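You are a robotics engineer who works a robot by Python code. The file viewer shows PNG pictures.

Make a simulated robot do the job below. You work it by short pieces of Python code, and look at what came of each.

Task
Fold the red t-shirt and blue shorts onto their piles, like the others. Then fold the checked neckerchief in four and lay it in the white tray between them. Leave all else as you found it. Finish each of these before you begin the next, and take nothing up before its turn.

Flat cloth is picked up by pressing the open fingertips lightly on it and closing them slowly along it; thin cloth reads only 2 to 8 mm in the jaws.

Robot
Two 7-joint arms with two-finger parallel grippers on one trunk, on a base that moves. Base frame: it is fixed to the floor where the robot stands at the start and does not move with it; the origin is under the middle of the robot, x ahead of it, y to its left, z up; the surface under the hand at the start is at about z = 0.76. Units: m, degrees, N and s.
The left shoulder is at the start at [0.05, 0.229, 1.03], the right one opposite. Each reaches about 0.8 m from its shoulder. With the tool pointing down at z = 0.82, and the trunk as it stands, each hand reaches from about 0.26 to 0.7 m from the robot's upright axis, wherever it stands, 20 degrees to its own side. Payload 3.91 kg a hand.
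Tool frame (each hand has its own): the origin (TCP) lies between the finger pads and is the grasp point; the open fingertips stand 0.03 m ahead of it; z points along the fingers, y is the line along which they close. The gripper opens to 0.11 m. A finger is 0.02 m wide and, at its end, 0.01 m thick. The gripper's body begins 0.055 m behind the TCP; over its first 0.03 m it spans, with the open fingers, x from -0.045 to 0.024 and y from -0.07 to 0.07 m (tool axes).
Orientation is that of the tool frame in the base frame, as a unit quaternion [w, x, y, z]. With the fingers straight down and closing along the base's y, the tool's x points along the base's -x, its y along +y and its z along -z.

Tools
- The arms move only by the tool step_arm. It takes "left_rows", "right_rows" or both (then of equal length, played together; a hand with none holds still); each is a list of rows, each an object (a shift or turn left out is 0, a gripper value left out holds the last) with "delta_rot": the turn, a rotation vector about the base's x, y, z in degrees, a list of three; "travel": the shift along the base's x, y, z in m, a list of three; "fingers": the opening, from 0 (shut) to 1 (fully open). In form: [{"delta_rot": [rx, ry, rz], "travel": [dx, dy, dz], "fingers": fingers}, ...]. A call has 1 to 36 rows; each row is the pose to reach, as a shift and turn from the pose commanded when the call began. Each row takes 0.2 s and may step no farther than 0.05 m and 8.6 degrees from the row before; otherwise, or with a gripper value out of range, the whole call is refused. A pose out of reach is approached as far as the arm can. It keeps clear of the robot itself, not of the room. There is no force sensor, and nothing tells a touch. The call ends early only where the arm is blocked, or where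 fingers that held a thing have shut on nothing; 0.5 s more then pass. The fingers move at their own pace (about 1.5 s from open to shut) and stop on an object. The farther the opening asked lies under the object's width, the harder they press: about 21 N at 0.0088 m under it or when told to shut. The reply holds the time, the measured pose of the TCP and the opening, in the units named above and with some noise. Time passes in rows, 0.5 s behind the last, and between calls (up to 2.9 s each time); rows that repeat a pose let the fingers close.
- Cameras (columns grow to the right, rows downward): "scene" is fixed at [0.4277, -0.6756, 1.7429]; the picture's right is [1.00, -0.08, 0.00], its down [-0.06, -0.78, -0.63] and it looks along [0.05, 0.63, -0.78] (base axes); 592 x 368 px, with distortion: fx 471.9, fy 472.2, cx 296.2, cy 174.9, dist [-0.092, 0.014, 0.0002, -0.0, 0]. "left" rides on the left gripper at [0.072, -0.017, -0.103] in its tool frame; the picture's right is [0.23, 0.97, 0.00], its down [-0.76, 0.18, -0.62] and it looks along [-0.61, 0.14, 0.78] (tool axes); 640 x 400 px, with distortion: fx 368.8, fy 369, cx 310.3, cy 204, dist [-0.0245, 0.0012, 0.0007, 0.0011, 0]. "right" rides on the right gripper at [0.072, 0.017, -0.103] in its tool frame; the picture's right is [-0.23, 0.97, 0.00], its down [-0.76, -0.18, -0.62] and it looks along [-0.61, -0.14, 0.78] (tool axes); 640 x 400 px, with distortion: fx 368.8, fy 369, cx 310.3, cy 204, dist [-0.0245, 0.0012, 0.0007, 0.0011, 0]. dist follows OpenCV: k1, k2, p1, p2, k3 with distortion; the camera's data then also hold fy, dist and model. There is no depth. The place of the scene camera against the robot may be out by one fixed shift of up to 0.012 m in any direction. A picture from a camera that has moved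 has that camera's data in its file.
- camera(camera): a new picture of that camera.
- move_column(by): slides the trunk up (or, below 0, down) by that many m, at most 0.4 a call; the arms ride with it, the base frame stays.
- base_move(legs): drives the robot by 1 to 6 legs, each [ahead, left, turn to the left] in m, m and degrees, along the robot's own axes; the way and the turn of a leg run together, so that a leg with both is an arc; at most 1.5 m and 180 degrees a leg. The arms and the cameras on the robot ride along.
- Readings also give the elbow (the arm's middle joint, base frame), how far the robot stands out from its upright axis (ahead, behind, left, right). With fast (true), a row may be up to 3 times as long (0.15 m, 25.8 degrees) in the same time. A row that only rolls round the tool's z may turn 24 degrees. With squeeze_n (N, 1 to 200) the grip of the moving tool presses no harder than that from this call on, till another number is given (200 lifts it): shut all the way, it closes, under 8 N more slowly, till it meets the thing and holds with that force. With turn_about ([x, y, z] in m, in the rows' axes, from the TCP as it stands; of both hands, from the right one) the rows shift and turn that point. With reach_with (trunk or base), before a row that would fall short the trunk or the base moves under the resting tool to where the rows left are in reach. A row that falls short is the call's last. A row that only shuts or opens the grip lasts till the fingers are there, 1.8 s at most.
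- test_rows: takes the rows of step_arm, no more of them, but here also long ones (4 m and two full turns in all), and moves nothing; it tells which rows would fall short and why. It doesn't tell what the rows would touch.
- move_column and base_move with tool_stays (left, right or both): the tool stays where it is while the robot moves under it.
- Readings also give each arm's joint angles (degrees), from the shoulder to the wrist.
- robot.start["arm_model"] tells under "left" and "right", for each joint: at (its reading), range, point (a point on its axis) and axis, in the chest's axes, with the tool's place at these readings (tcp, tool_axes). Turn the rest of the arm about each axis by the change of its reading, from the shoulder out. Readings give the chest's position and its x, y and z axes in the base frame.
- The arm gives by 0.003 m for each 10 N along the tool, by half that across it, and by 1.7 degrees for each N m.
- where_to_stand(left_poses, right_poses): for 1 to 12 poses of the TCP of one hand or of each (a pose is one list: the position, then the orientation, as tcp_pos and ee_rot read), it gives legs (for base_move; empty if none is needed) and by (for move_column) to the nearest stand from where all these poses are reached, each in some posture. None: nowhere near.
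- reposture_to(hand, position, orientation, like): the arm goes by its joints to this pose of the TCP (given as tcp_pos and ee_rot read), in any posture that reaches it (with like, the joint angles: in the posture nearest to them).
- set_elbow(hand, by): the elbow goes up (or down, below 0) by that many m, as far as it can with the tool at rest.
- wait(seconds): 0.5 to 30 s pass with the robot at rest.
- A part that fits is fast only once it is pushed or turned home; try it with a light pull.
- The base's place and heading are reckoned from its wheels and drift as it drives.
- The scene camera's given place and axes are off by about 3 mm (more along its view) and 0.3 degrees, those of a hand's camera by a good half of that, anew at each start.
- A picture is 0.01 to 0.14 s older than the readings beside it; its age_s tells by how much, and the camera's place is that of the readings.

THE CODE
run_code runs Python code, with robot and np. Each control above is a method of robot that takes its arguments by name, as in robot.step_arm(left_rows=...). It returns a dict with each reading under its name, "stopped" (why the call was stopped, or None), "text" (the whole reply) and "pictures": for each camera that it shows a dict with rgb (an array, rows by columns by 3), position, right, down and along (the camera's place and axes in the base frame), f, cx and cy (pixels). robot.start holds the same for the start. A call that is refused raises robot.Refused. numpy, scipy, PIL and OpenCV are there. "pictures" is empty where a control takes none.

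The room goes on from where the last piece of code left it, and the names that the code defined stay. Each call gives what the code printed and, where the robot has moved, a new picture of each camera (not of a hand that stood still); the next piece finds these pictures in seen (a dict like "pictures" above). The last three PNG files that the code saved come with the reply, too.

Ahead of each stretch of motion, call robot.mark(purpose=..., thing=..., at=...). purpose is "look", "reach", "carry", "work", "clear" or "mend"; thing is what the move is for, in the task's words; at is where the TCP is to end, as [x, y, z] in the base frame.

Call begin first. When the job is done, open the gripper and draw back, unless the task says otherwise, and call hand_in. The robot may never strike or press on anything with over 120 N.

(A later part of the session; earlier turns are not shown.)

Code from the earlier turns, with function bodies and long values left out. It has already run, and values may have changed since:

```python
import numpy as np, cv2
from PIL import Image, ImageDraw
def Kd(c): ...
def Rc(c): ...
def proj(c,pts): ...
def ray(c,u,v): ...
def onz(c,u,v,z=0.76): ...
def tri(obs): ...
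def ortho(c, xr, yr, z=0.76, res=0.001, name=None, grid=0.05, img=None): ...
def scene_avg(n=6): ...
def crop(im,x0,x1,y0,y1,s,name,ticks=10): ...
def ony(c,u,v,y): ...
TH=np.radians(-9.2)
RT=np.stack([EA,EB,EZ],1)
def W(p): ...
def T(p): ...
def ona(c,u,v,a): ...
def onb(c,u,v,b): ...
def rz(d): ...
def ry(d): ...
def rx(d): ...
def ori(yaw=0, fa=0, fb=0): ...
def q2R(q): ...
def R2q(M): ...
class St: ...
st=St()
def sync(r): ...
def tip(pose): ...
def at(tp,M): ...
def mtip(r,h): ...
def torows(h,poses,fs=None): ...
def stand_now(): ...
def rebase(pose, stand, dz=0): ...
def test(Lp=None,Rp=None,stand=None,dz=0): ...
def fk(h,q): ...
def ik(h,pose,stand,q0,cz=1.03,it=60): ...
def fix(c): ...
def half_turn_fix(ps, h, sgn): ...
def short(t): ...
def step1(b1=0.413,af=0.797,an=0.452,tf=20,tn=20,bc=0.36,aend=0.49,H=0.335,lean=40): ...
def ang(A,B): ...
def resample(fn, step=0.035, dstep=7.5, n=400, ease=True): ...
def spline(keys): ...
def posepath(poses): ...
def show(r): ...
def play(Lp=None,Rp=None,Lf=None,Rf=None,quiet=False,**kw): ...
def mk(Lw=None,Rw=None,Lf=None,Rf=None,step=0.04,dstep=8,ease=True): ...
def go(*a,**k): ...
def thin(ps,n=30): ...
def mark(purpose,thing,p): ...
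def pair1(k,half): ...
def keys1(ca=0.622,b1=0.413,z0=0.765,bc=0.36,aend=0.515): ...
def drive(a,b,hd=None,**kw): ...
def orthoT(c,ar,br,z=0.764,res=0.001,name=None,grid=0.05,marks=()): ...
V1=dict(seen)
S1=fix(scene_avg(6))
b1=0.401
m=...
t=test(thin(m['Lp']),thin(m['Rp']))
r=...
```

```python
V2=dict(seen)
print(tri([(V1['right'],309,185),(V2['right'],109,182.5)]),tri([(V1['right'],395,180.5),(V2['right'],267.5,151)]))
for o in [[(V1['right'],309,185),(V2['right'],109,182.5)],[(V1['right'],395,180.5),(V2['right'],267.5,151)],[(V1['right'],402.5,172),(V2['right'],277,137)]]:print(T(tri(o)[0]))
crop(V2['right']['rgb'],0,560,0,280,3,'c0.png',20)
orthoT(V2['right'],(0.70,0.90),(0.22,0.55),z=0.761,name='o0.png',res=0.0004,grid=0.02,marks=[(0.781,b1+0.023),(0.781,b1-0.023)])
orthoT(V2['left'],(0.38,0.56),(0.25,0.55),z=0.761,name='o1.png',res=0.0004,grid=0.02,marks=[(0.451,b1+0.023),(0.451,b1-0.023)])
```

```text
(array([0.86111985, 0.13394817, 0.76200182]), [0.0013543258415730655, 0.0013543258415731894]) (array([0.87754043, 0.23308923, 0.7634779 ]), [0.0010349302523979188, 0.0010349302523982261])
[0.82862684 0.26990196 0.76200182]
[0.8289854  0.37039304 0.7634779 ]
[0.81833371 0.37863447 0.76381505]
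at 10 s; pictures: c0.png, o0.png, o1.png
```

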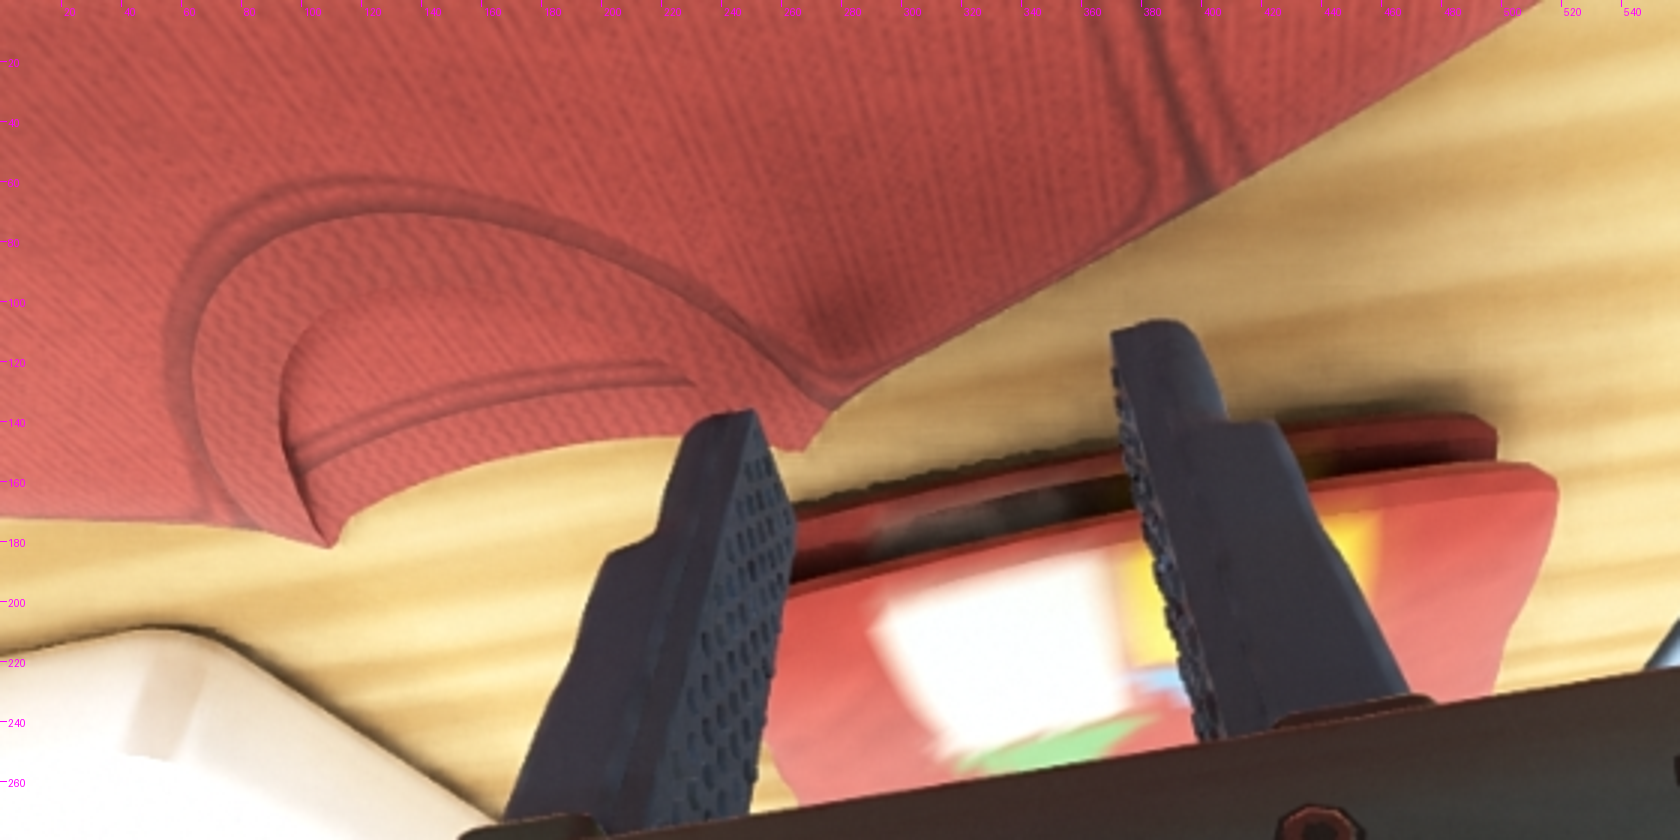

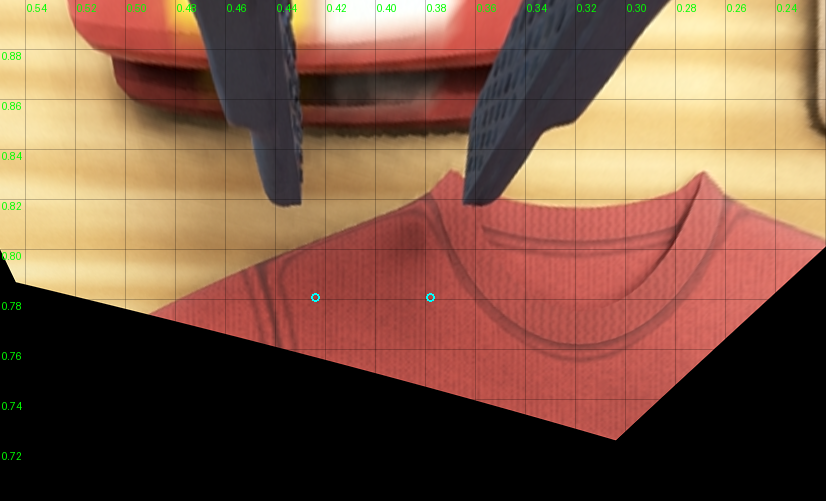

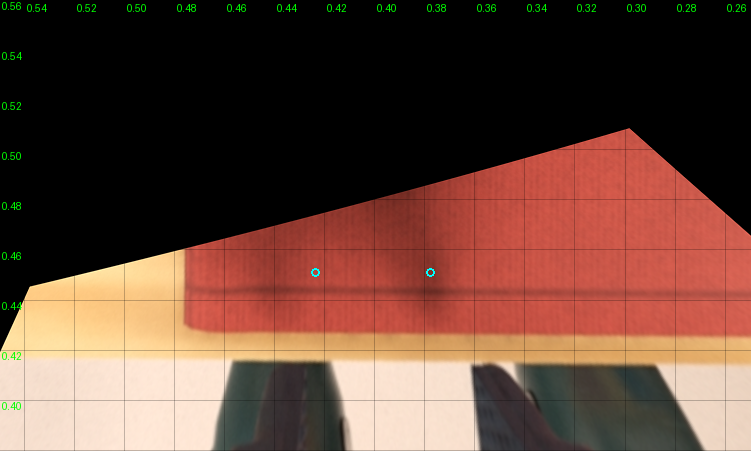

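```python
mark('reach','red t-shirt',at([0.792,b1,0.762],ori(0,20))[0])
zs=[0.788,0.776,0.768,0.764,0.762]
r=play([at([0.442,b1,z],ori(180,-20)) for z in zs],[at([0.792,b1,z],ori(0,20)) for z in zs])
```

```text
t 11.0 stopped: None
  left tip [0.4418 0.4007 0.7666] cmd [0.442 0.401 0.762] rot err 0.3 open 0.046 q [74.5, 19.6, -102.6, 105.6, -89.2, 81.3, 76.9]
  right tip [0.7924 0.4009 0.7638] cmd [0.792 0.401 0.762] rot err 0.3 open 0.0462 q [76.1, 0.5, -98.4, 48.1, -113.8, 64.9, -115.3]
at 11 s; pictures: scene, right, left
```

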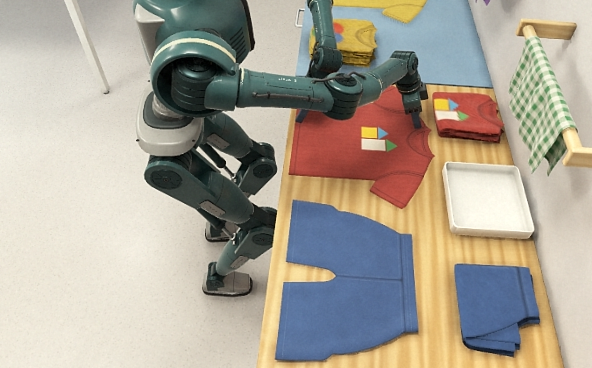

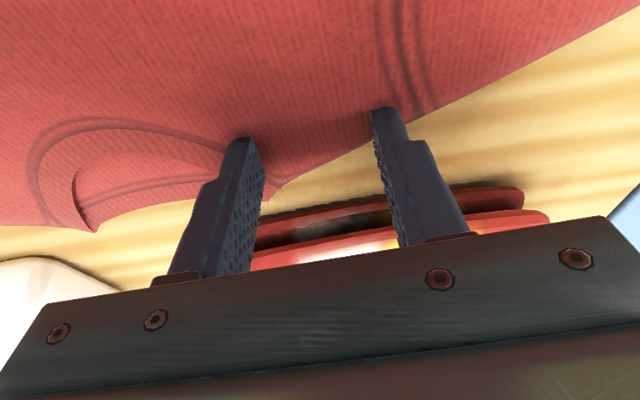

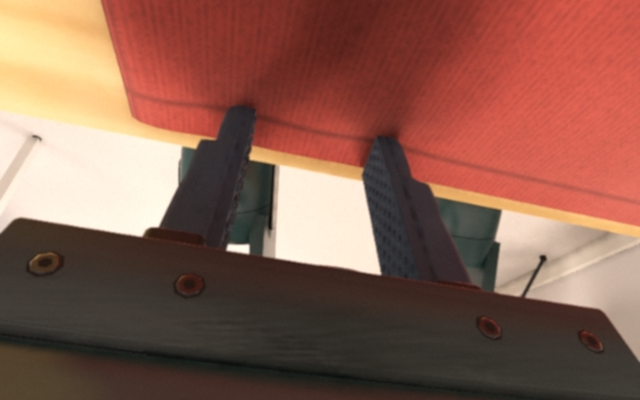

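```python
mark('reach','red t-shirt',st.cmd['right'][0])
fs=[0.37,0.31,0.25,0.19,0.13,0.0,0.0]
r=play([at([0.442,b1,0.7645],ori(180,-20))]*7,[at([0.792,b1,0.762],ori(0,20))]*7,fs,fs)
```

```text
t 18.2 stopped: None
  left tip [0.4429 0.4006 0.7667] cmd [0.442  0.401  0.7645] rot err 0.4 open 0.0069 q [74.5, 19.9, -102.5, 105.9, -89.4, 81.0, 77.0]
  right tip [0.792  0.4016 0.7638] cmd [0.792 0.401 0.762] rot err 0.4 open 0.0039 q [76.1, 0.9, -98.3, 48.7, -113.7, 64.7, -115.3]
at 18 s; pictures: scene, right, left
```

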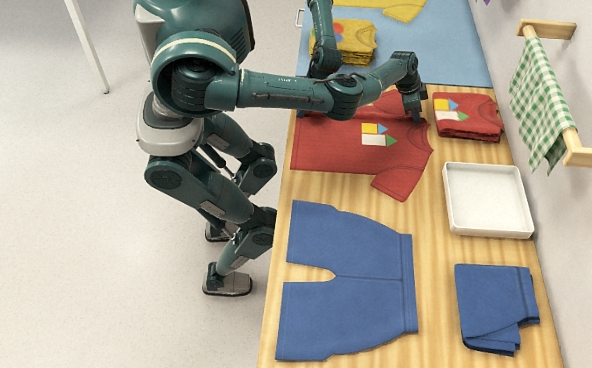

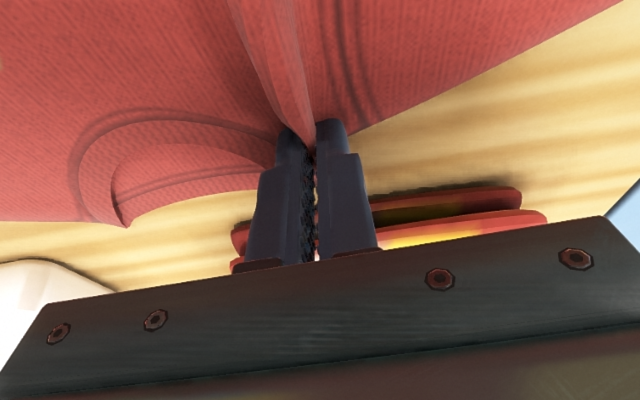

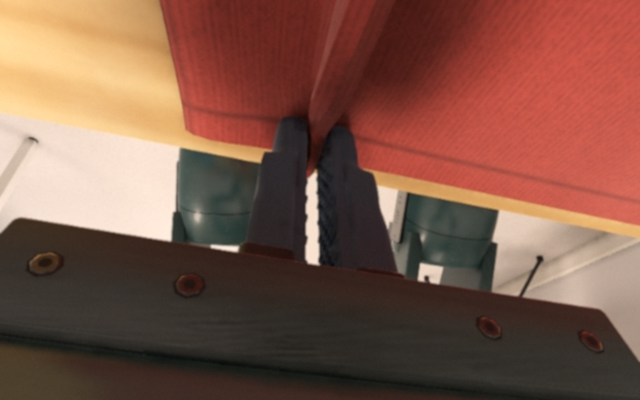

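```python
def pair1(k,half=0.175):
    ca,cb,phi,z,tf,tn,la,slack=k
    Q=rz(-phi)@rx(la);e=rz(-phi)@np.array([1.,0,0]);c=np.array([ca,cb,z]);s20=np.sin(np.radians(20))
    hf=half-0.014*(s20-np.sin(np.radians(tf)))-slack;hn=half-0.014*(s20-np.sin(np.radians(tn)))-slack
    return at(c-e*hn,Q@ori(180,-tn)),at(c+e*hf,Q@ori(0,tf))
ca=0.617;z0=0.765;bc=0.36;aend=0.515
KA=[(ca,b1,0,z0,20,20,0,0),(ca,b1-0.015,0,z0+0.12,24,14,0,0.001),(ca+0.02,b1-0.04,20,z0+0.25,25,8,12,0.002),(0.72,bc,60,z0+0.325,16,8,30,0.002),(aend+0.295,bc,90,z0+0.325,10,10,45,0.002)]
KB=[KA[-1],(aend+0.24,bc,90,z0+0.262,10,10,43,0.002),(aend+0.13,bc,90,z0+0.135,10,10,36,0.002),(aend+0.05,bc,90,z0+0.045,10,10,30,0.001),(aend,bc,90,z0+0.008,10,10,25,0.001)]
spA=spline(KA);psA,_=resample(lambda s:pair1(spA(s)),0.032,7)
spB=spline(KB);psB,_=resample(lambda s:pair1(spB(s)),0.028,7);print(len(psA),len(psB))
allp=thin(psA,18)+thin(psB,14)
t=test([p[0] for p in allp],[p[1] for p in allp]);print(t)
if t.startswith('every'):
    mark('work','red t-shirt',psA[-1][1][0]);r=play([p[0] for p in psA],[p[1] for p in psA])
```

```text
22 17
every row is in reach
t 23.1 stopped: None
  left tip [0.8109 0.5307 1.0897] cmd [0.81   0.5306 1.09  ] rot err 0.3 open 0.0037 q [114.2, 22.1, -105.8, 80.7, -109.7, 67.5, -30.0]
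  right tip [0.8101 0.19   1.0899] cmd [0.81   0.1894 1.09  ] rot err 0.2 open 0.0039 q [101.1, 39.0, -84.4, 96.3, -125.3, 92.1, -23.8]
at 23 s; pictures: scene, right, left
```

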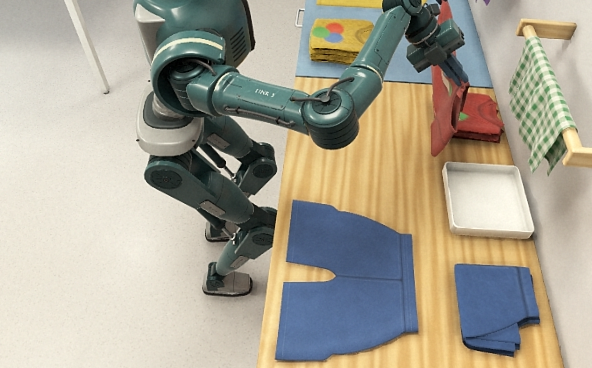

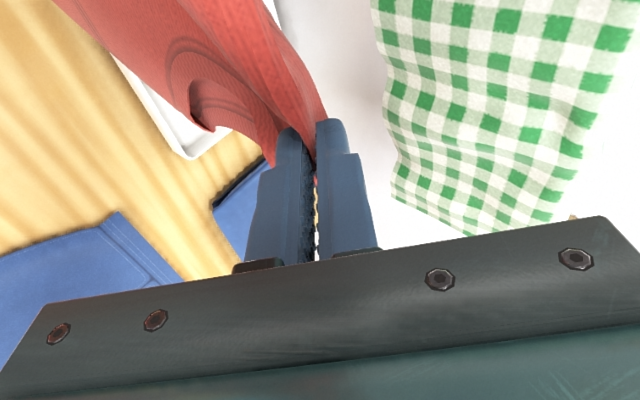

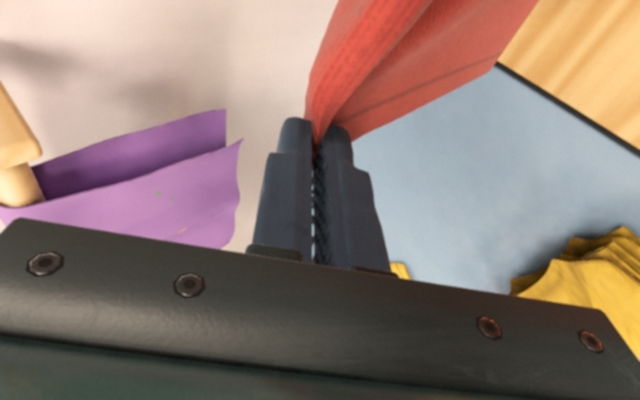

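```python
V3=dict(seen);S=fix(scene_avg(4));crop(S['rgb'],380,540,0,190,7,'c0.png')
for p in [(433,155),(431,128),(455,135)]:print([ona(S,*p,a).round(3) for a in(0.81,0.83,0.85)])
```

```text
[array([0.81 , 0.232, 0.807]), array([0.83 , 0.29 , 0.744]), array([0.85 , 0.349, 0.68 ])]
[array([0.81 , 0.319, 0.822]), array([0.83 , 0.383, 0.759]), array([0.85 , 0.447, 0.697])]
[array([0.81 , 0.134, 0.986]), array([0.83 , 0.186, 0.934]), array([0.85 , 0.237, 0.883])]
at 26 s; pictures: c0.png
```

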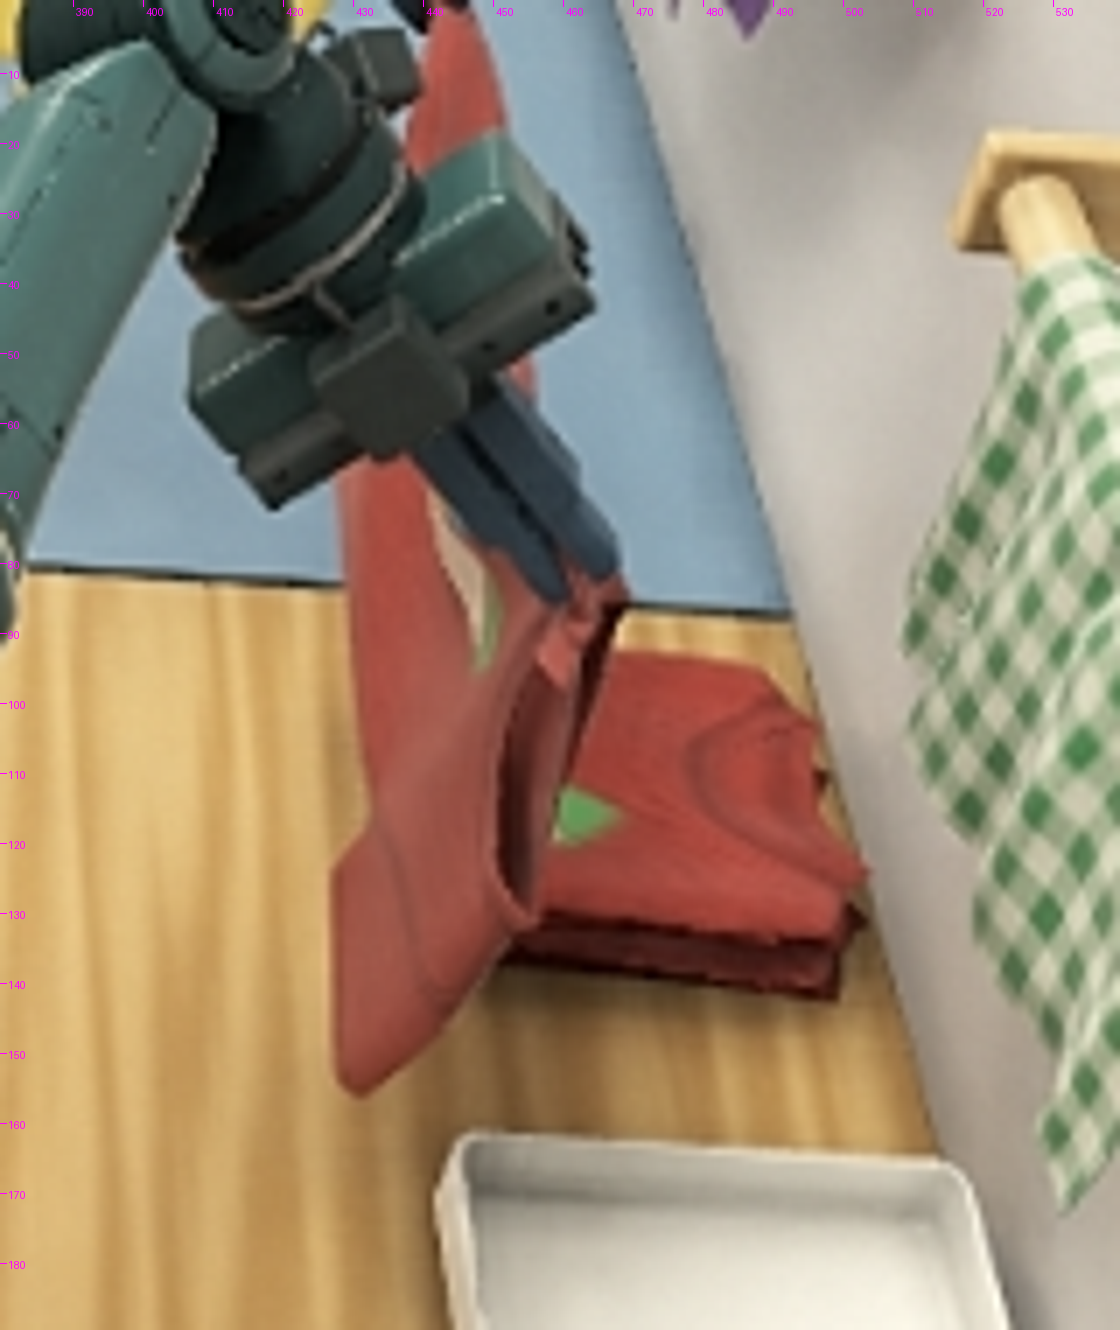

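```python
aend=0.503
KB=[KA[-1],(0.824,bc,90,z0+0.305,10,10,45,0.002),(0.775,bc,90,z0+0.266,10,10,43,0.002),(0.70,bc,90,z0+0.198,10,10,40,0.002),(0.62,bc,90,z0+0.122,10,10,36,0.002),(0.55,bc,90,z0+0.055,10,10,31,0.001),(aend,bc,90,z0+0.010,10,10,27,0.001)]
spB=spline(KB);psB,_=resample(lambda s:pair1(spB(s)),0.024,7);print(len(psB))
t=test([p[0] for p in psB],[p[1] for p in psB]);print(t)
if t.startswith('every'):
    mark('work','red t-shirt',psB[-1][1][0]);r=play([p[0] for p in psB],[p[1] for p in psB])
    S=fix(scene_avg(4));orthoT(S,(0.38,1.08),(0.0,0.7),name='o1.png',res=0.0008)
```

```text
20
every row is in reach
t 32.3 stopped: None
  left tip [0.5024 0.5316 0.7748] cmd [0.503  0.5316 0.775 ] rot err 0.2 open 0.0037 q [89.0, 34.4, -128.4, 132.9, -144.9, 78.8, 18.2]
  right tip [0.5033 0.1888 0.7745] cmd [0.503  0.1884 0.775 ] rot err 0.2 open 0.0037 q [67.8, 41.4, -111.4, 138.7, -149.1, 100.5, 24.8]
at 32 s; pictures: scene, right, left, o1.png
```

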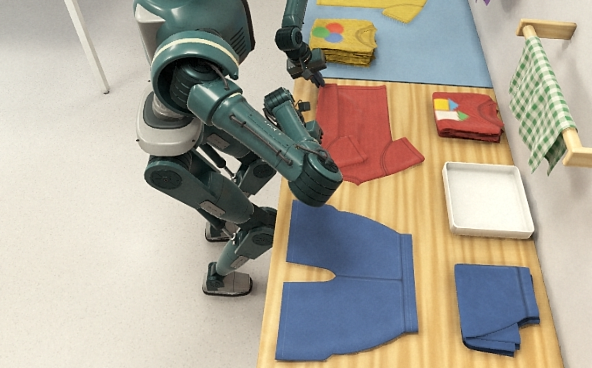

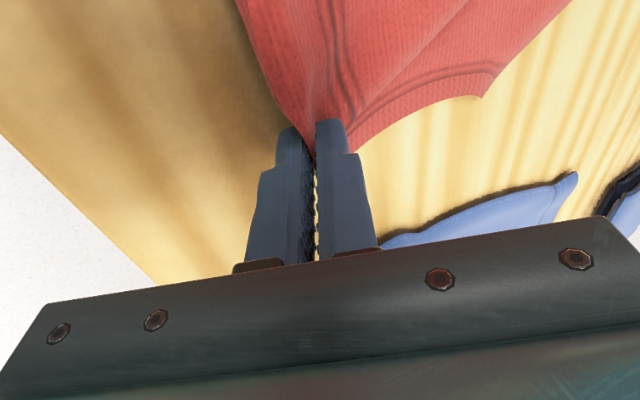

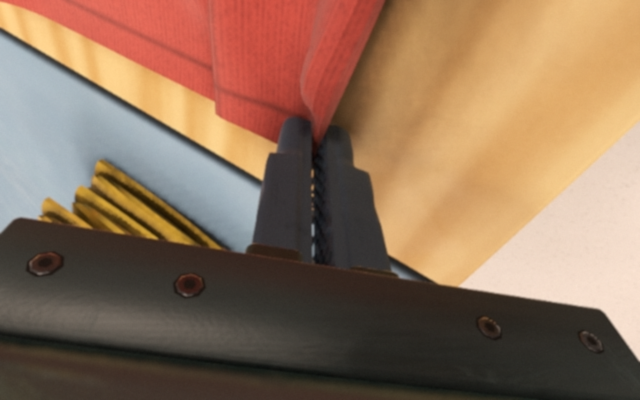

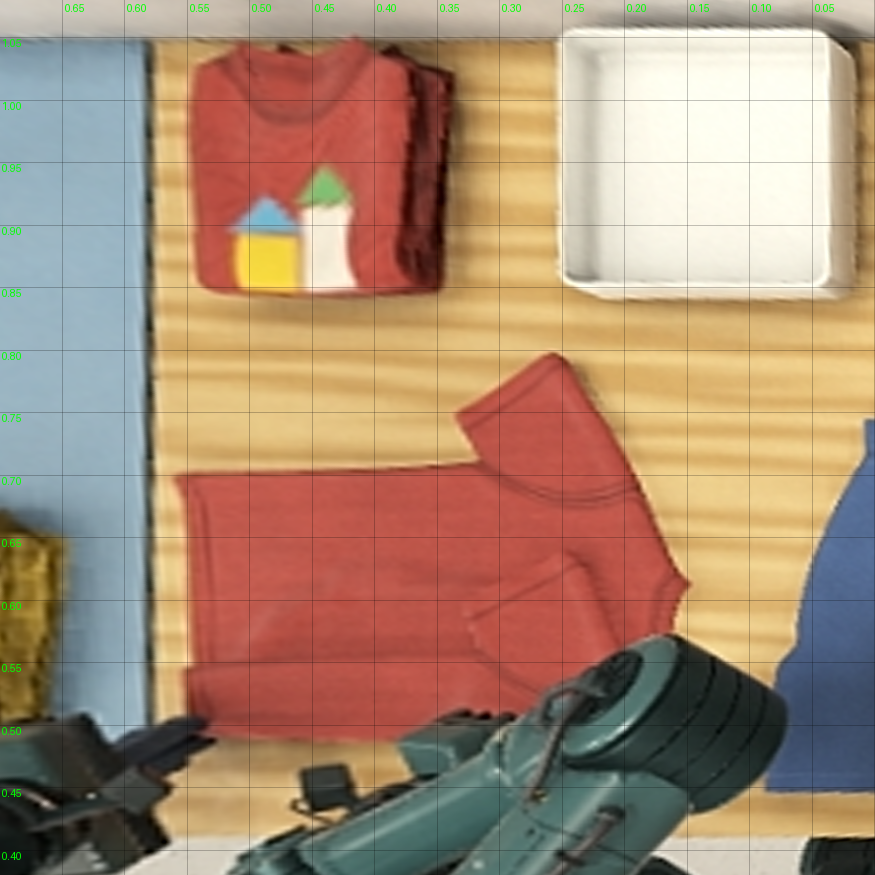

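```python
def shift(pose,d,M=None): return at(tip(pose)+np.array(d,float),pose[1] if M is None else M)
pl,pr=st.cmd['left'],st.cmd['right']
Lp=[shift(pl,[0,0,0.001]),shift(pl,[-0.001,0,0.004]),shift(pl,[-0.004,0,0.010])];Rp=[shift(pr,[0,0,0.001]),shift(pr,[-0.001,0,0.004]),shift(pr,[-0.004,0,0.010])]
fs=[0.2,0.33,0.36]
sv=dict(st.cmd),dict(st.f);st.cmd={'left':Lp[-1],'right':Rp[-1]};st.f={'left':0.36,'right':0.36}
m=mk([at([0.50,0.535,0.83],ori(90,15,5)),at([0.60,0.535,0.85],ori(90,5)),at([0.675,0.535,0.81],ori(90))],[at([0.50,0.185,0.83],ori(-90,15,-5)),at([0.66,0.23,0.85],ori(-90,5)),at([0.77,0.265,0.81],ori(-90))],Lf=0.36,Rf=0.36)
st.cmd,st.f=sv
m=dict(Lp=Lp+m['Lp'],Rp=Rp+m['Rp'],Lf=fs+m['Lf'],Rf=fs+m['Rf'])
t=test(m['Lp'],m['Rp']);print(t,len(m['Lp']))
if t.startswith('every'):
    mark('reach','red t-shirt',m['Rp'][-1][0]);r=play(**m)
    S=fix(scene_avg(4));orthoT(S,(0.38,1.08),(0.0,0.7),name='o1.png',res=0.0008)
```

```text
every row is in reach 14
t 35.7 stopped: None
  left tip [0.6747 0.5351 0.8096] cmd [0.675 0.535 0.81 ] rot err 0.4 open 0.0398 q [92.8, 24.0, -113.6, 76.9, -81.6, 68.8, -48.2]
  right tip [0.7697 0.2649 0.8104] cmd [0.77  0.265 0.81 ] rot err 0.3 open 0.0396 q [79.9, 20.8, -90.7, 59.3, -95.9, 81.6, -42.4]
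at 36 s; pictures: scene, right, left, o1.png
```

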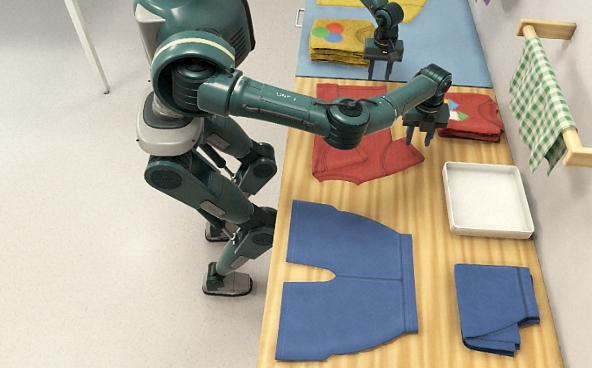

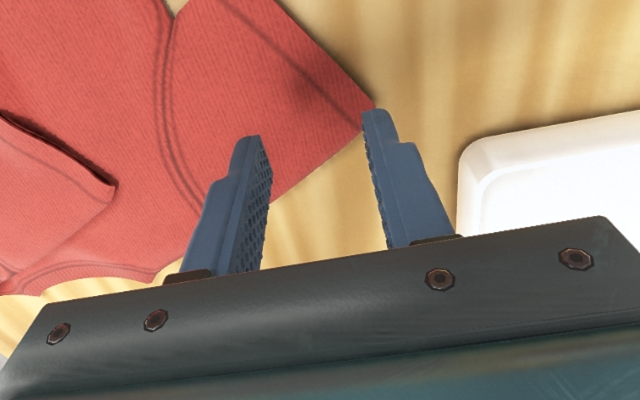

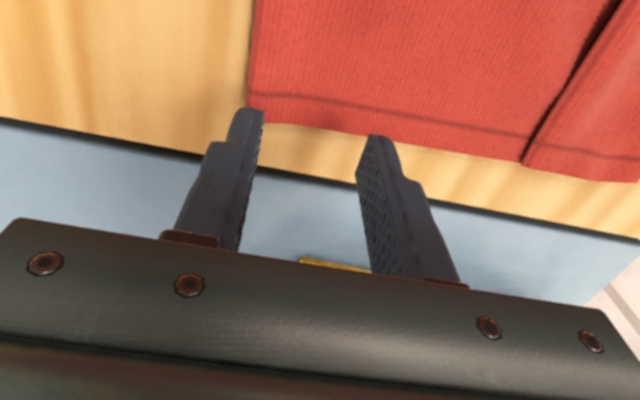

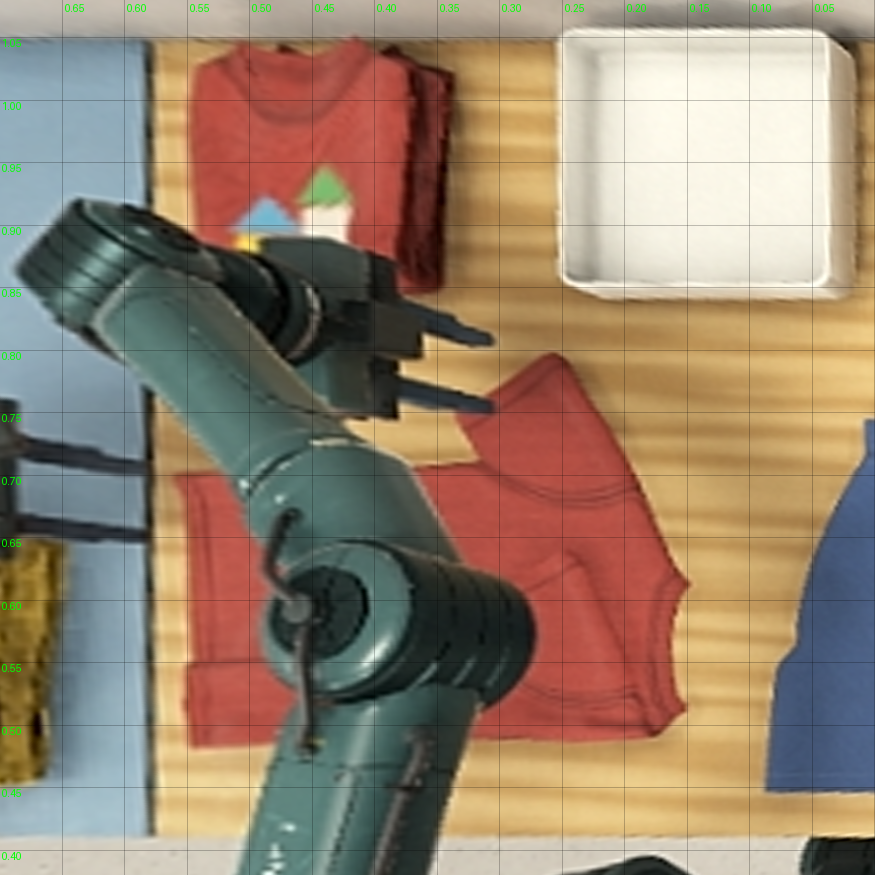

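```python
V4=dict(seen)
orthoT(V4['right'],(0.50,0.86),(0.10,0.38),z=0.763,name='o0.png',res=0.0004,grid=0.02)
orthoT(V4['left'],(0.44,0.76),(0.42,0.66),z=0.765,name='o1.png',res=0.0004,grid=0.02)
crop(S['rgb'],300,440,70,200,9,'c0.png')
```

```text
at 36 s; pictures: o0.png, o1.png, c0.png
```

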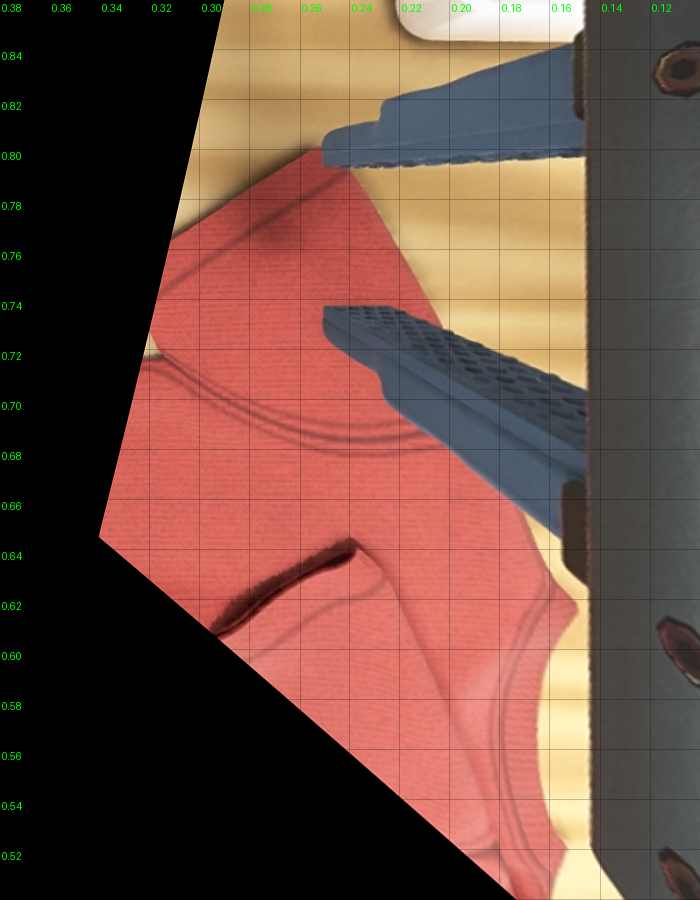

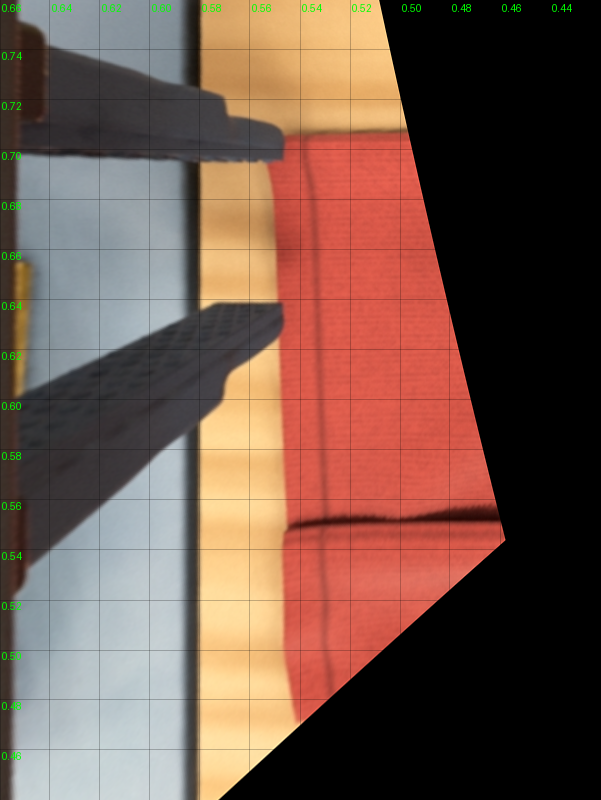

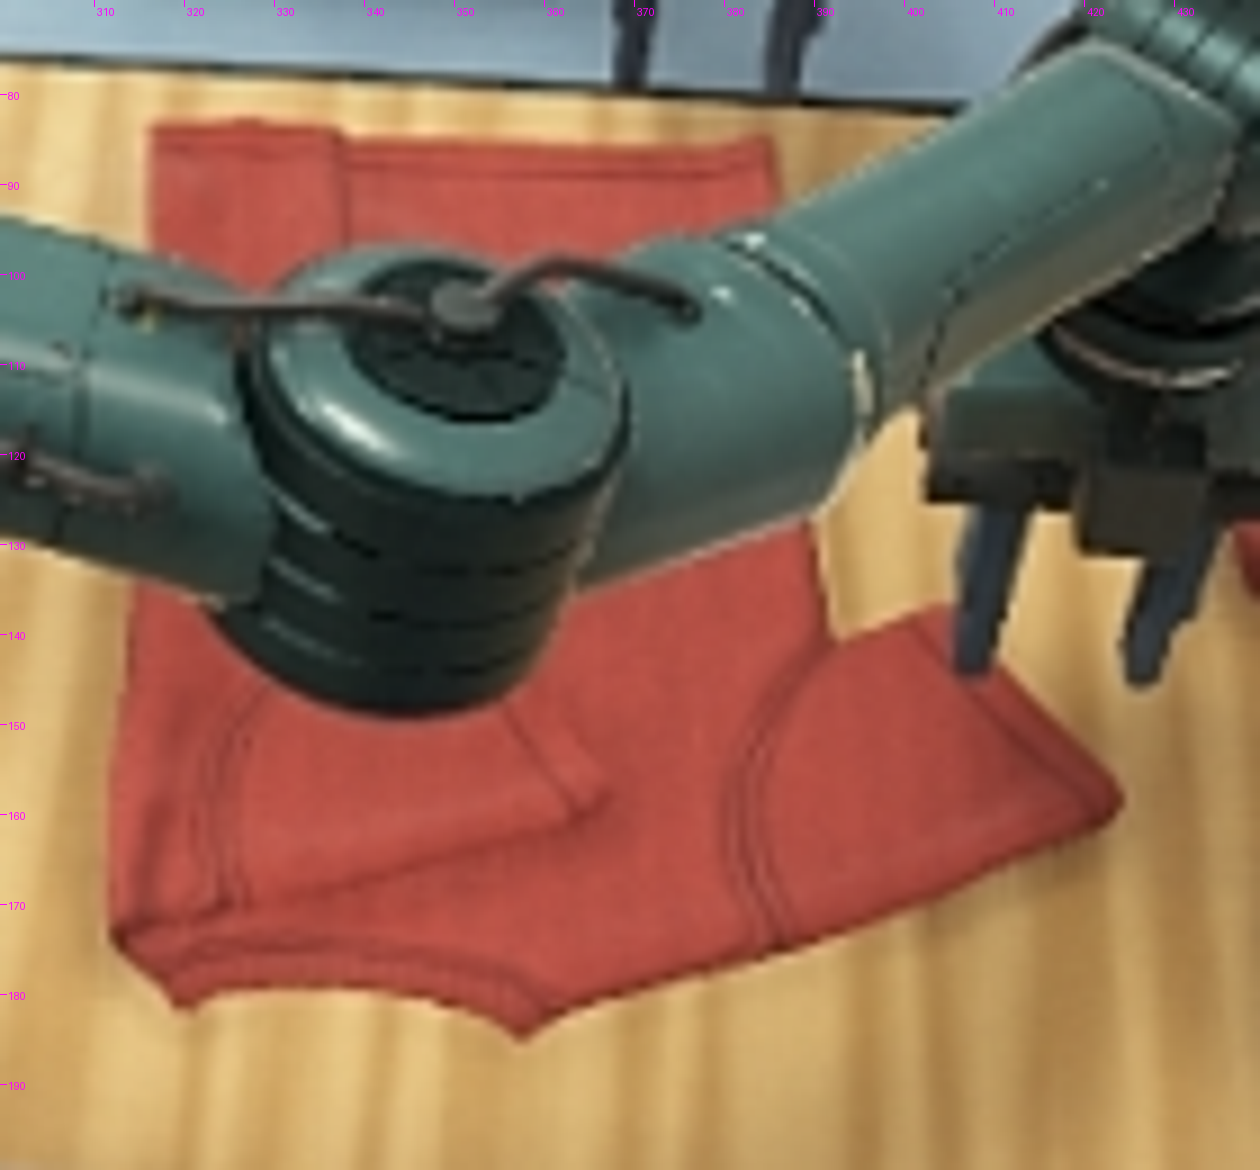

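```python
def press_close(targets,f0,want=0.002,lo=0.001,close=True):
    # targets: {hand: pose at the expected light press}; comes down, checks the give, closes slowly
    kw={};n=0
    ws={h:[shift(p,[0,0,0.012]),p] for h,p in targets.items()}
    m=mk(ws.get('left'),ws.get('right'),Lf=f0 if 'left' in ws else None,Rf=f0 if 'right' in ws else None,step=0.02)
    r=play(**m)
    for k in range(3):
        give={h:mtip(r,h)[2]-tip(st.cmd[h])[2] for h in targets}
        if all(g>lo for g in give.values()):break
        ps={h:[shift(st.cmd[h],[0,0,-0.003 if give[h]<=lo else 0])] for h in targets}
        r=play(ps.get('left'),ps.get('right'))
    give={h:mtip(r,h)[2]-tip(st.cmd[h])[2] for h in targets}
    if not close: return r
    fs=list(np.arange(f0-0.07,0.115,-0.07))+[0.0,0.0]
    ps={h:[shift(st.cmd[h],[0,0,give[h]-want if give[h]>lo else 0])]*len(fs) for h in targets}
    return play(ps.get('left'),ps.get('right'),fs if 'left' in ps else None,fs if 'right' in ps else None)
tg={'left':at([0.683,0.535,0.7605],ori(90)),'right':at([0.771,0.257,0.758],ori(-90))}
mark('reach','red t-shirt',tg['right'][0]);r=press_close(tg,0.34)
```

```text
t 36.9 stopped: None
  left tip [0.6834 0.5355 0.7646] cmd [0.683  0.535  0.7605] rot err 0.2 open 0.0368 q [87.2, 21.0, -114.3, 70.3, -83.4, 65.2, -50.5]
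  right tip [0.7714 0.2575 0.761 ] cmd [0.771 0.257 0.758] rot err 0.3 open 0.0363 q [75.3, 19.3, -91.9, 54.5, -97.7, 76.4, -45.0]
t 43.5 stopped: None
  left tip [0.6838 0.5348 0.7648] cmd [0.683  0.535  0.7626] rot err 0.2 open 0.0051 q [87.3, 21.0, -114.3, 70.3, -83.4, 65.4, -50.4]
  right tip [0.7715 0.2573 0.7612] cmd [0.771 0.257 0.759] rot err 0.3 open 0.0055 q [75.3, 19.7, -91.8, 54.9, -97.5, 76.3, -45.0]
at 44 s; pictures: scene, right, left
```

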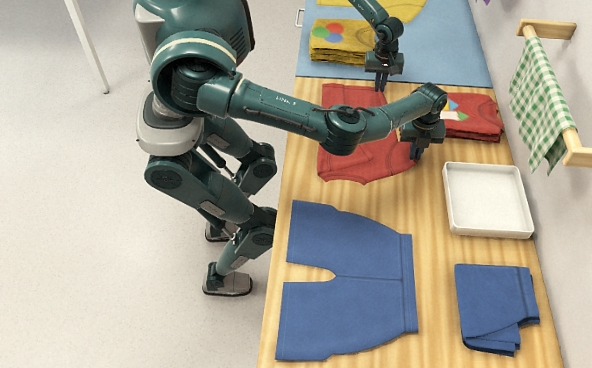

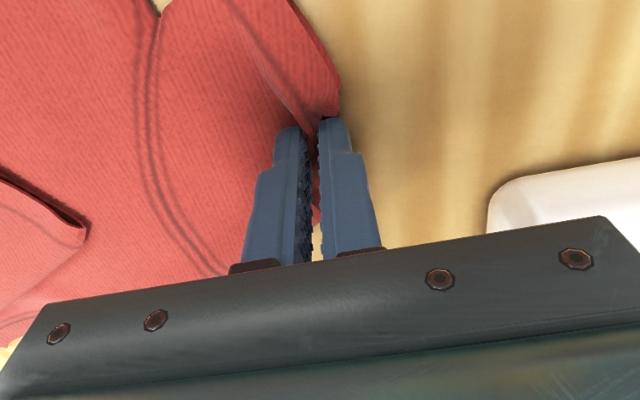

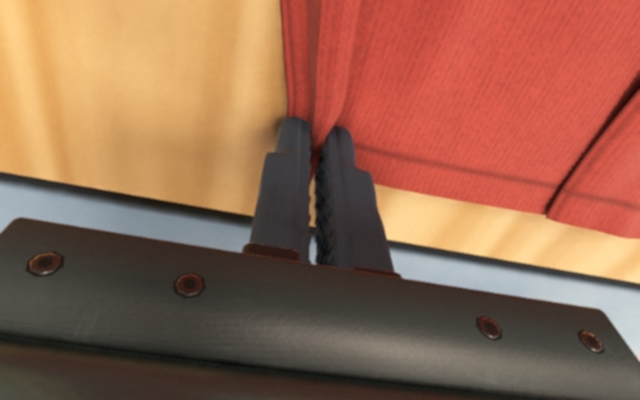

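```python
print(T(onz(V4['left'],524,165,0.765)),T(onz(seen['left'],547,217,0.765)),T(onz(V4['right'],117,185,0.772)),T(onz(seen['right'],87,229,0.772)))
tl,tr=mtip(r,'left'),mtip(r,'right')
def arc(p0,p1,h,s,zl=1.0):
    th=np.pi*s;u=(1-np.cos(th))/2
    p=p0+(p1-p0)*u;p[2]=p0[2]+(p1[2]-p0[2])*s+h*np.sin(th)**zl if 0<s<1 else p[2];return p
eL=np.array([0.618,0.531,0.779]);eR=np.array([0.564,0.247,0.785])
fn=lambda s:(at(arc(tl,eL,0.030,s),ori(90,40*s)),at(arc(tr,eR,0.088,s),ori(-90,35*s)))
ps,_=resample(fn,0.022,5);print(len(ps))
t=test([p[0] for p in ps],[p[1] for p in ps]);print(t)
if t.startswith('every'):
    mark('work','red t-shirt',ps[-1][1][0]);r=play([p[0] for p in ps],[p[1] for p in ps])
    S=fix(scene_avg(4));orthoT(S,(0.38,1.08),(0.0,0.7),name='o1.png',res=0.0008)
```

```text
[0.54550313 0.54624866 0.765     ] [0.56373549 0.54884506 0.765     ] [0.65003407 0.24235851 0.772     ] [0.66489626 0.24384105 0.772     ]
16
every row is in reach
t 47.1 stopped: None
  left tip [0.6182 0.5309 0.7787] cmd [0.618 0.531 0.779] rot err 0.2 open 0.0048 q [85.9, 39.8, -123.4, 118.5, -158.4, 59.6, 10.8]
  right tip [0.5639 0.247  0.7849] cmd [0.564 0.247 0.785] rot err 0.4 open 0.0037 q [72.3, 37.8, -111.8, 132.0, -155.9, 89.8, 23.9]
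at 47 s; pictures: scene, right, left, o1.png
```

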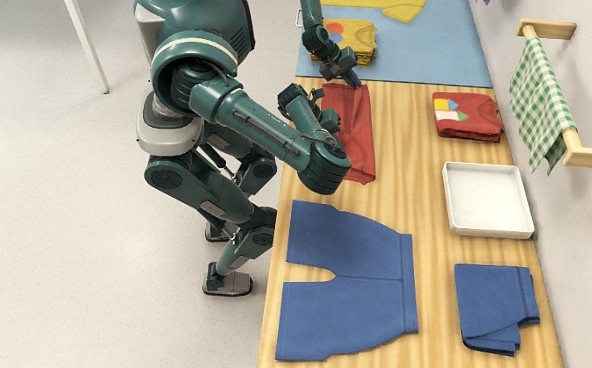

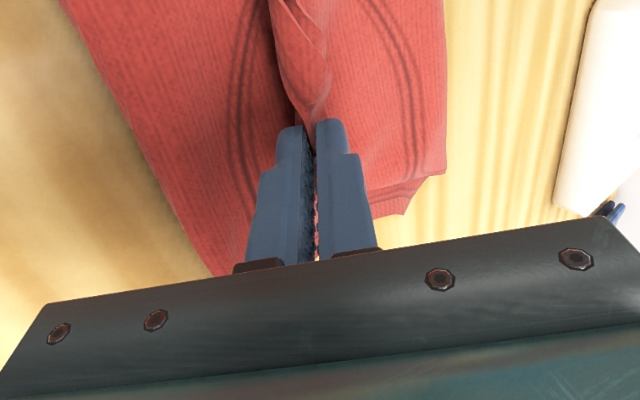

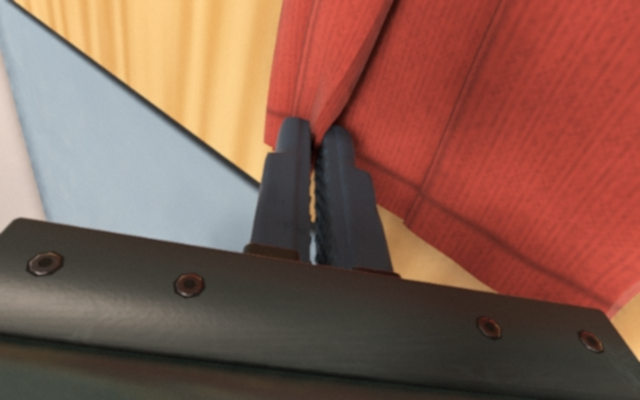

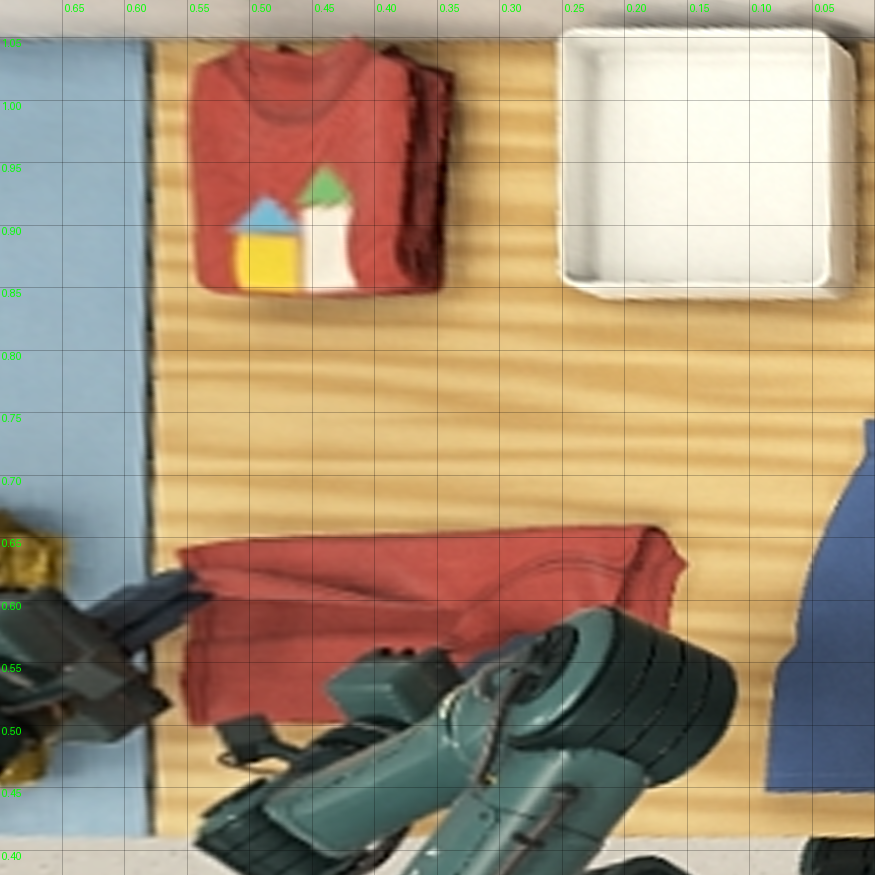

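```python
def step3(yR,sl,sr,lean=25,aL=0.525,aR=0.62,b0=0.53,b1_=0.19):
    Lp=[at([0.54,0.54,0.85],ori(60,15)),at([aL,b0,0.82],ori(0,sl))];Rp=[at([0.56,0.28,0.87],ori((-90+yR)/2,15)),at([aR,b0-0.04,0.84],ori(yR,-sr))]
    for s in np.linspace(0,1,7):
        pL=arc(np.array([aL,b0,0.768]),np.array([aL,b1_,0.79]),0.13,s);pR=pL+np.array([aR-aL,0,0])
        Lp.append(at(pL,ori(0,sl,lean*s)));Rp.append(at(pR,ori(yR,-sr,lean*s)))
    return Lp,Rp
n=stand_now()
for yR,sl,sr in ((0,12,15),(-180,5,12)):
  for sd in (n,(0.165,0.38,8.8),(0.14,0.36,15),(0.14,0.36,0)):
    Lp,Rp=step3(yR,sl,sr);print(yR,np.round(sd,3),short(test(Lp,Rp,sd)))
```

```text
0 [0.166 0.323 8.8  ] left hand would fall short: row 8, 9 (row 8: joint 2 at its end ; short by 0.021 m and 1.0 degrees | right hand would fall short: row 3 (row 3: joint 2 at its end ; short by 0.021 m and 0.0 degrees
0 [0.165 0.38  8.8  ] left hand would fall short: row 8, 9 (row 8: joint 2 at its end ; short by 0.08 m and 4.0 degrees
0 [ 0.14  0.36 15.  ] left hand would fall short: row 7, 8, 9 (row 7: joint 2 at its end ; short by 0.017 m and 1.0 degrees
0 [0.14 0.36 0.  ] left hand would fall short: row 8, 9 (row 8: joint 2 at its end ; short by 0.01 m and 1.0 degrees | right hand would fall short: row 2, 3, 4 (row 2: joint 2 at its end ; short by 0.003 m and 1.0 degrees
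-180 [0.166 0.323 8.8  ] left hand would fall short: row 8, 9 (row 8: joint 2 at its end ; short by 0.025 m and 1.0 degrees | right hand would fall short: row 3 (row 3: joint 2 at its end ; short by 0.009 m and 0.0 degrees
-180 [0.165 0.38  8.8  ] left hand would fall short: row 7, 8, 9 (row 7: joint 2 at its end ; short by 0.004 m and 0.0 degrees
-180 [ 0.14  0.36 15.  ] left hand would fall short: row 7, 8, 9 (row 7: joint 2 at its end ; short by 0.021 m and 1.0 degrees
-180 [0.14 0.36 0.  ] left hand would fall short: row 8, 9 (row 8: joint 2 at its end ; short by 0.015 m and 1.0 degrees | right hand would fall short: row 3, 4 (row 3: joint 2 at its end ; short by 0.071 m and 0.0 degrees
at 47 s; pictures: scene
```

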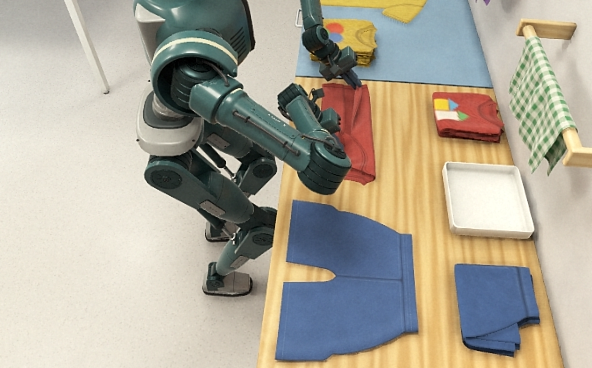

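```python
def s3a(sl,sr,aL=0.525,aR=0.618,b0=0.528):
    Lp=[at([0.56,0.54,0.85],ori(130,25)),at([aL,b0,0.82],ori(180,sl)),at([aL,b0,0.765],ori(180,sl)),at([aL,b0-0.04,0.86],ori(180,sl,5)),at([aL,b0-0.12,0.92],ori(180,sl,10))]
    Rp=[at([0.58,0.30,0.87],ori(-135,15)),at([aR,b0,0.82],ori(-180,-sr)),at([aR,b0,0.765],ori(-180,-sr)),at([aR,b0-0.04,0.86],ori(-180,-sr,5)),at([aR,b0-0.12,0.92],ori(-180,-sr,10))]
    return Lp,Rp
for sl,sr in ((25,0),(20,5),(28,0),(22,3),(30,0),(15,10)):
    print(sl,sr,short(test(*s3a(sl,sr))),'||',short(test(*s3a(sl,sr),(0.166,0.36,8.8))))
```

```text
25 0 OK || OK
20 5 OK || OK
28 0 OK || OK
22 3 OK || OK
30 0 OK || OK
15 10 OK || OK
at 47 s; pictures: scene
```

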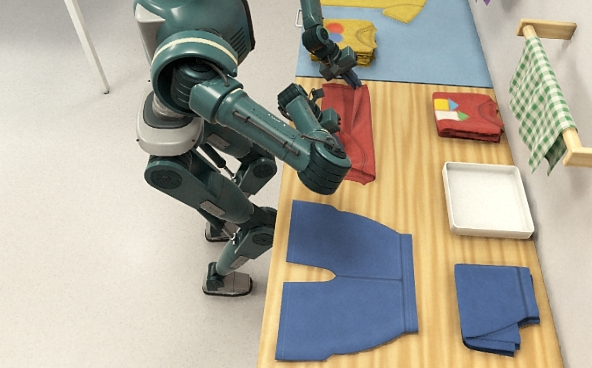

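```python
def chain(pre,Lw=None,Rw=None,Lf=None,Rf=None,**k):
    # pre: dict with Lp,Rp,Lf,Rf (dense); then a smooth path on from its end
    sv=dict(st.cmd),dict(st.f)
    for h in('left','right'):
        H=h[0].upper()
        if pre.get(H+'p'):
            st.cmd[h]=pre[H+'p'][-1]
            if pre.get(H+'f'): st.f[h]=pre[H+'f'][-1]
    m=mk(Lw,Rw,Lf,Rf,**k);st.cmd,st.f=sv
    return {key:list(pre[key])+list(m[key]) for key in pre}
pl,pr=st.cmd['left'],st.cmd['right']
ds=[[0,0,0.001],[-0.004,0,0.004],[-0.014,0,0.009],[-0.028,0,0.02]];fs=[0.18,0.28,0.33,0.36]
pre=dict(Lp=[shift(pl,d) for d in ds],Rp=[shift(pr,d) for d in ds],Lf=fs,Rf=fs)
m=chain(pre,[at([0.57,0.535,0.825],ori(110,32)),at([0.535,0.535,0.835],ori(150,24)),at([0.525,0.528,0.825],ori(180,20))],[at([0.53,0.27,0.84],ori(-110,22)),at([0.60,0.42,0.85],ori(-150,2)),at([0.618,0.528,0.825],ori(-180,-8))],0.36,0.36)
t=test(m['Lp'],m['Rp']);print(t,len(m['Lp']))
if t.startswith('every'):
    mark('reach','red t-shirt',m['Rp'][-1][0]);r=play(**m)
    S=fix(scene_avg(4));orthoT(S,(0.38,0.8),(0.05,0.7),name='o1.png',res=0.0006,z=0.772)
    orthoT(seen['left'],(0.42,0.72),(0.36,0.66),z=0.772,name='o0.png',res=0.0004,grid=0.02)
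    orthoT(seen['right'],(0.42,0.72),(0.36,0.66),z=0.772,name='o2.png',res=0.0004,grid=0.02)
```

```text
every row is in reach 18
t 51.2 stopped: None
  left tip [0.525  0.528  0.8243] cmd [0.525 0.528 0.825] rot err 0.3 open 0.0393 q [81.2, 49.3, -102.9, 132.0, -127.8, 75.4, 80.7]
  right tip [0.6183 0.5283 0.8247] cmd [0.618 0.528 0.825] rot err 0.3 open 0.04 q [72.9, -18.5, -75.0, 40.5, -108.4, 93.7, 66.0]
at 51 s; pictures: scene, right, left, o1.png, o0.png, o2.png
```

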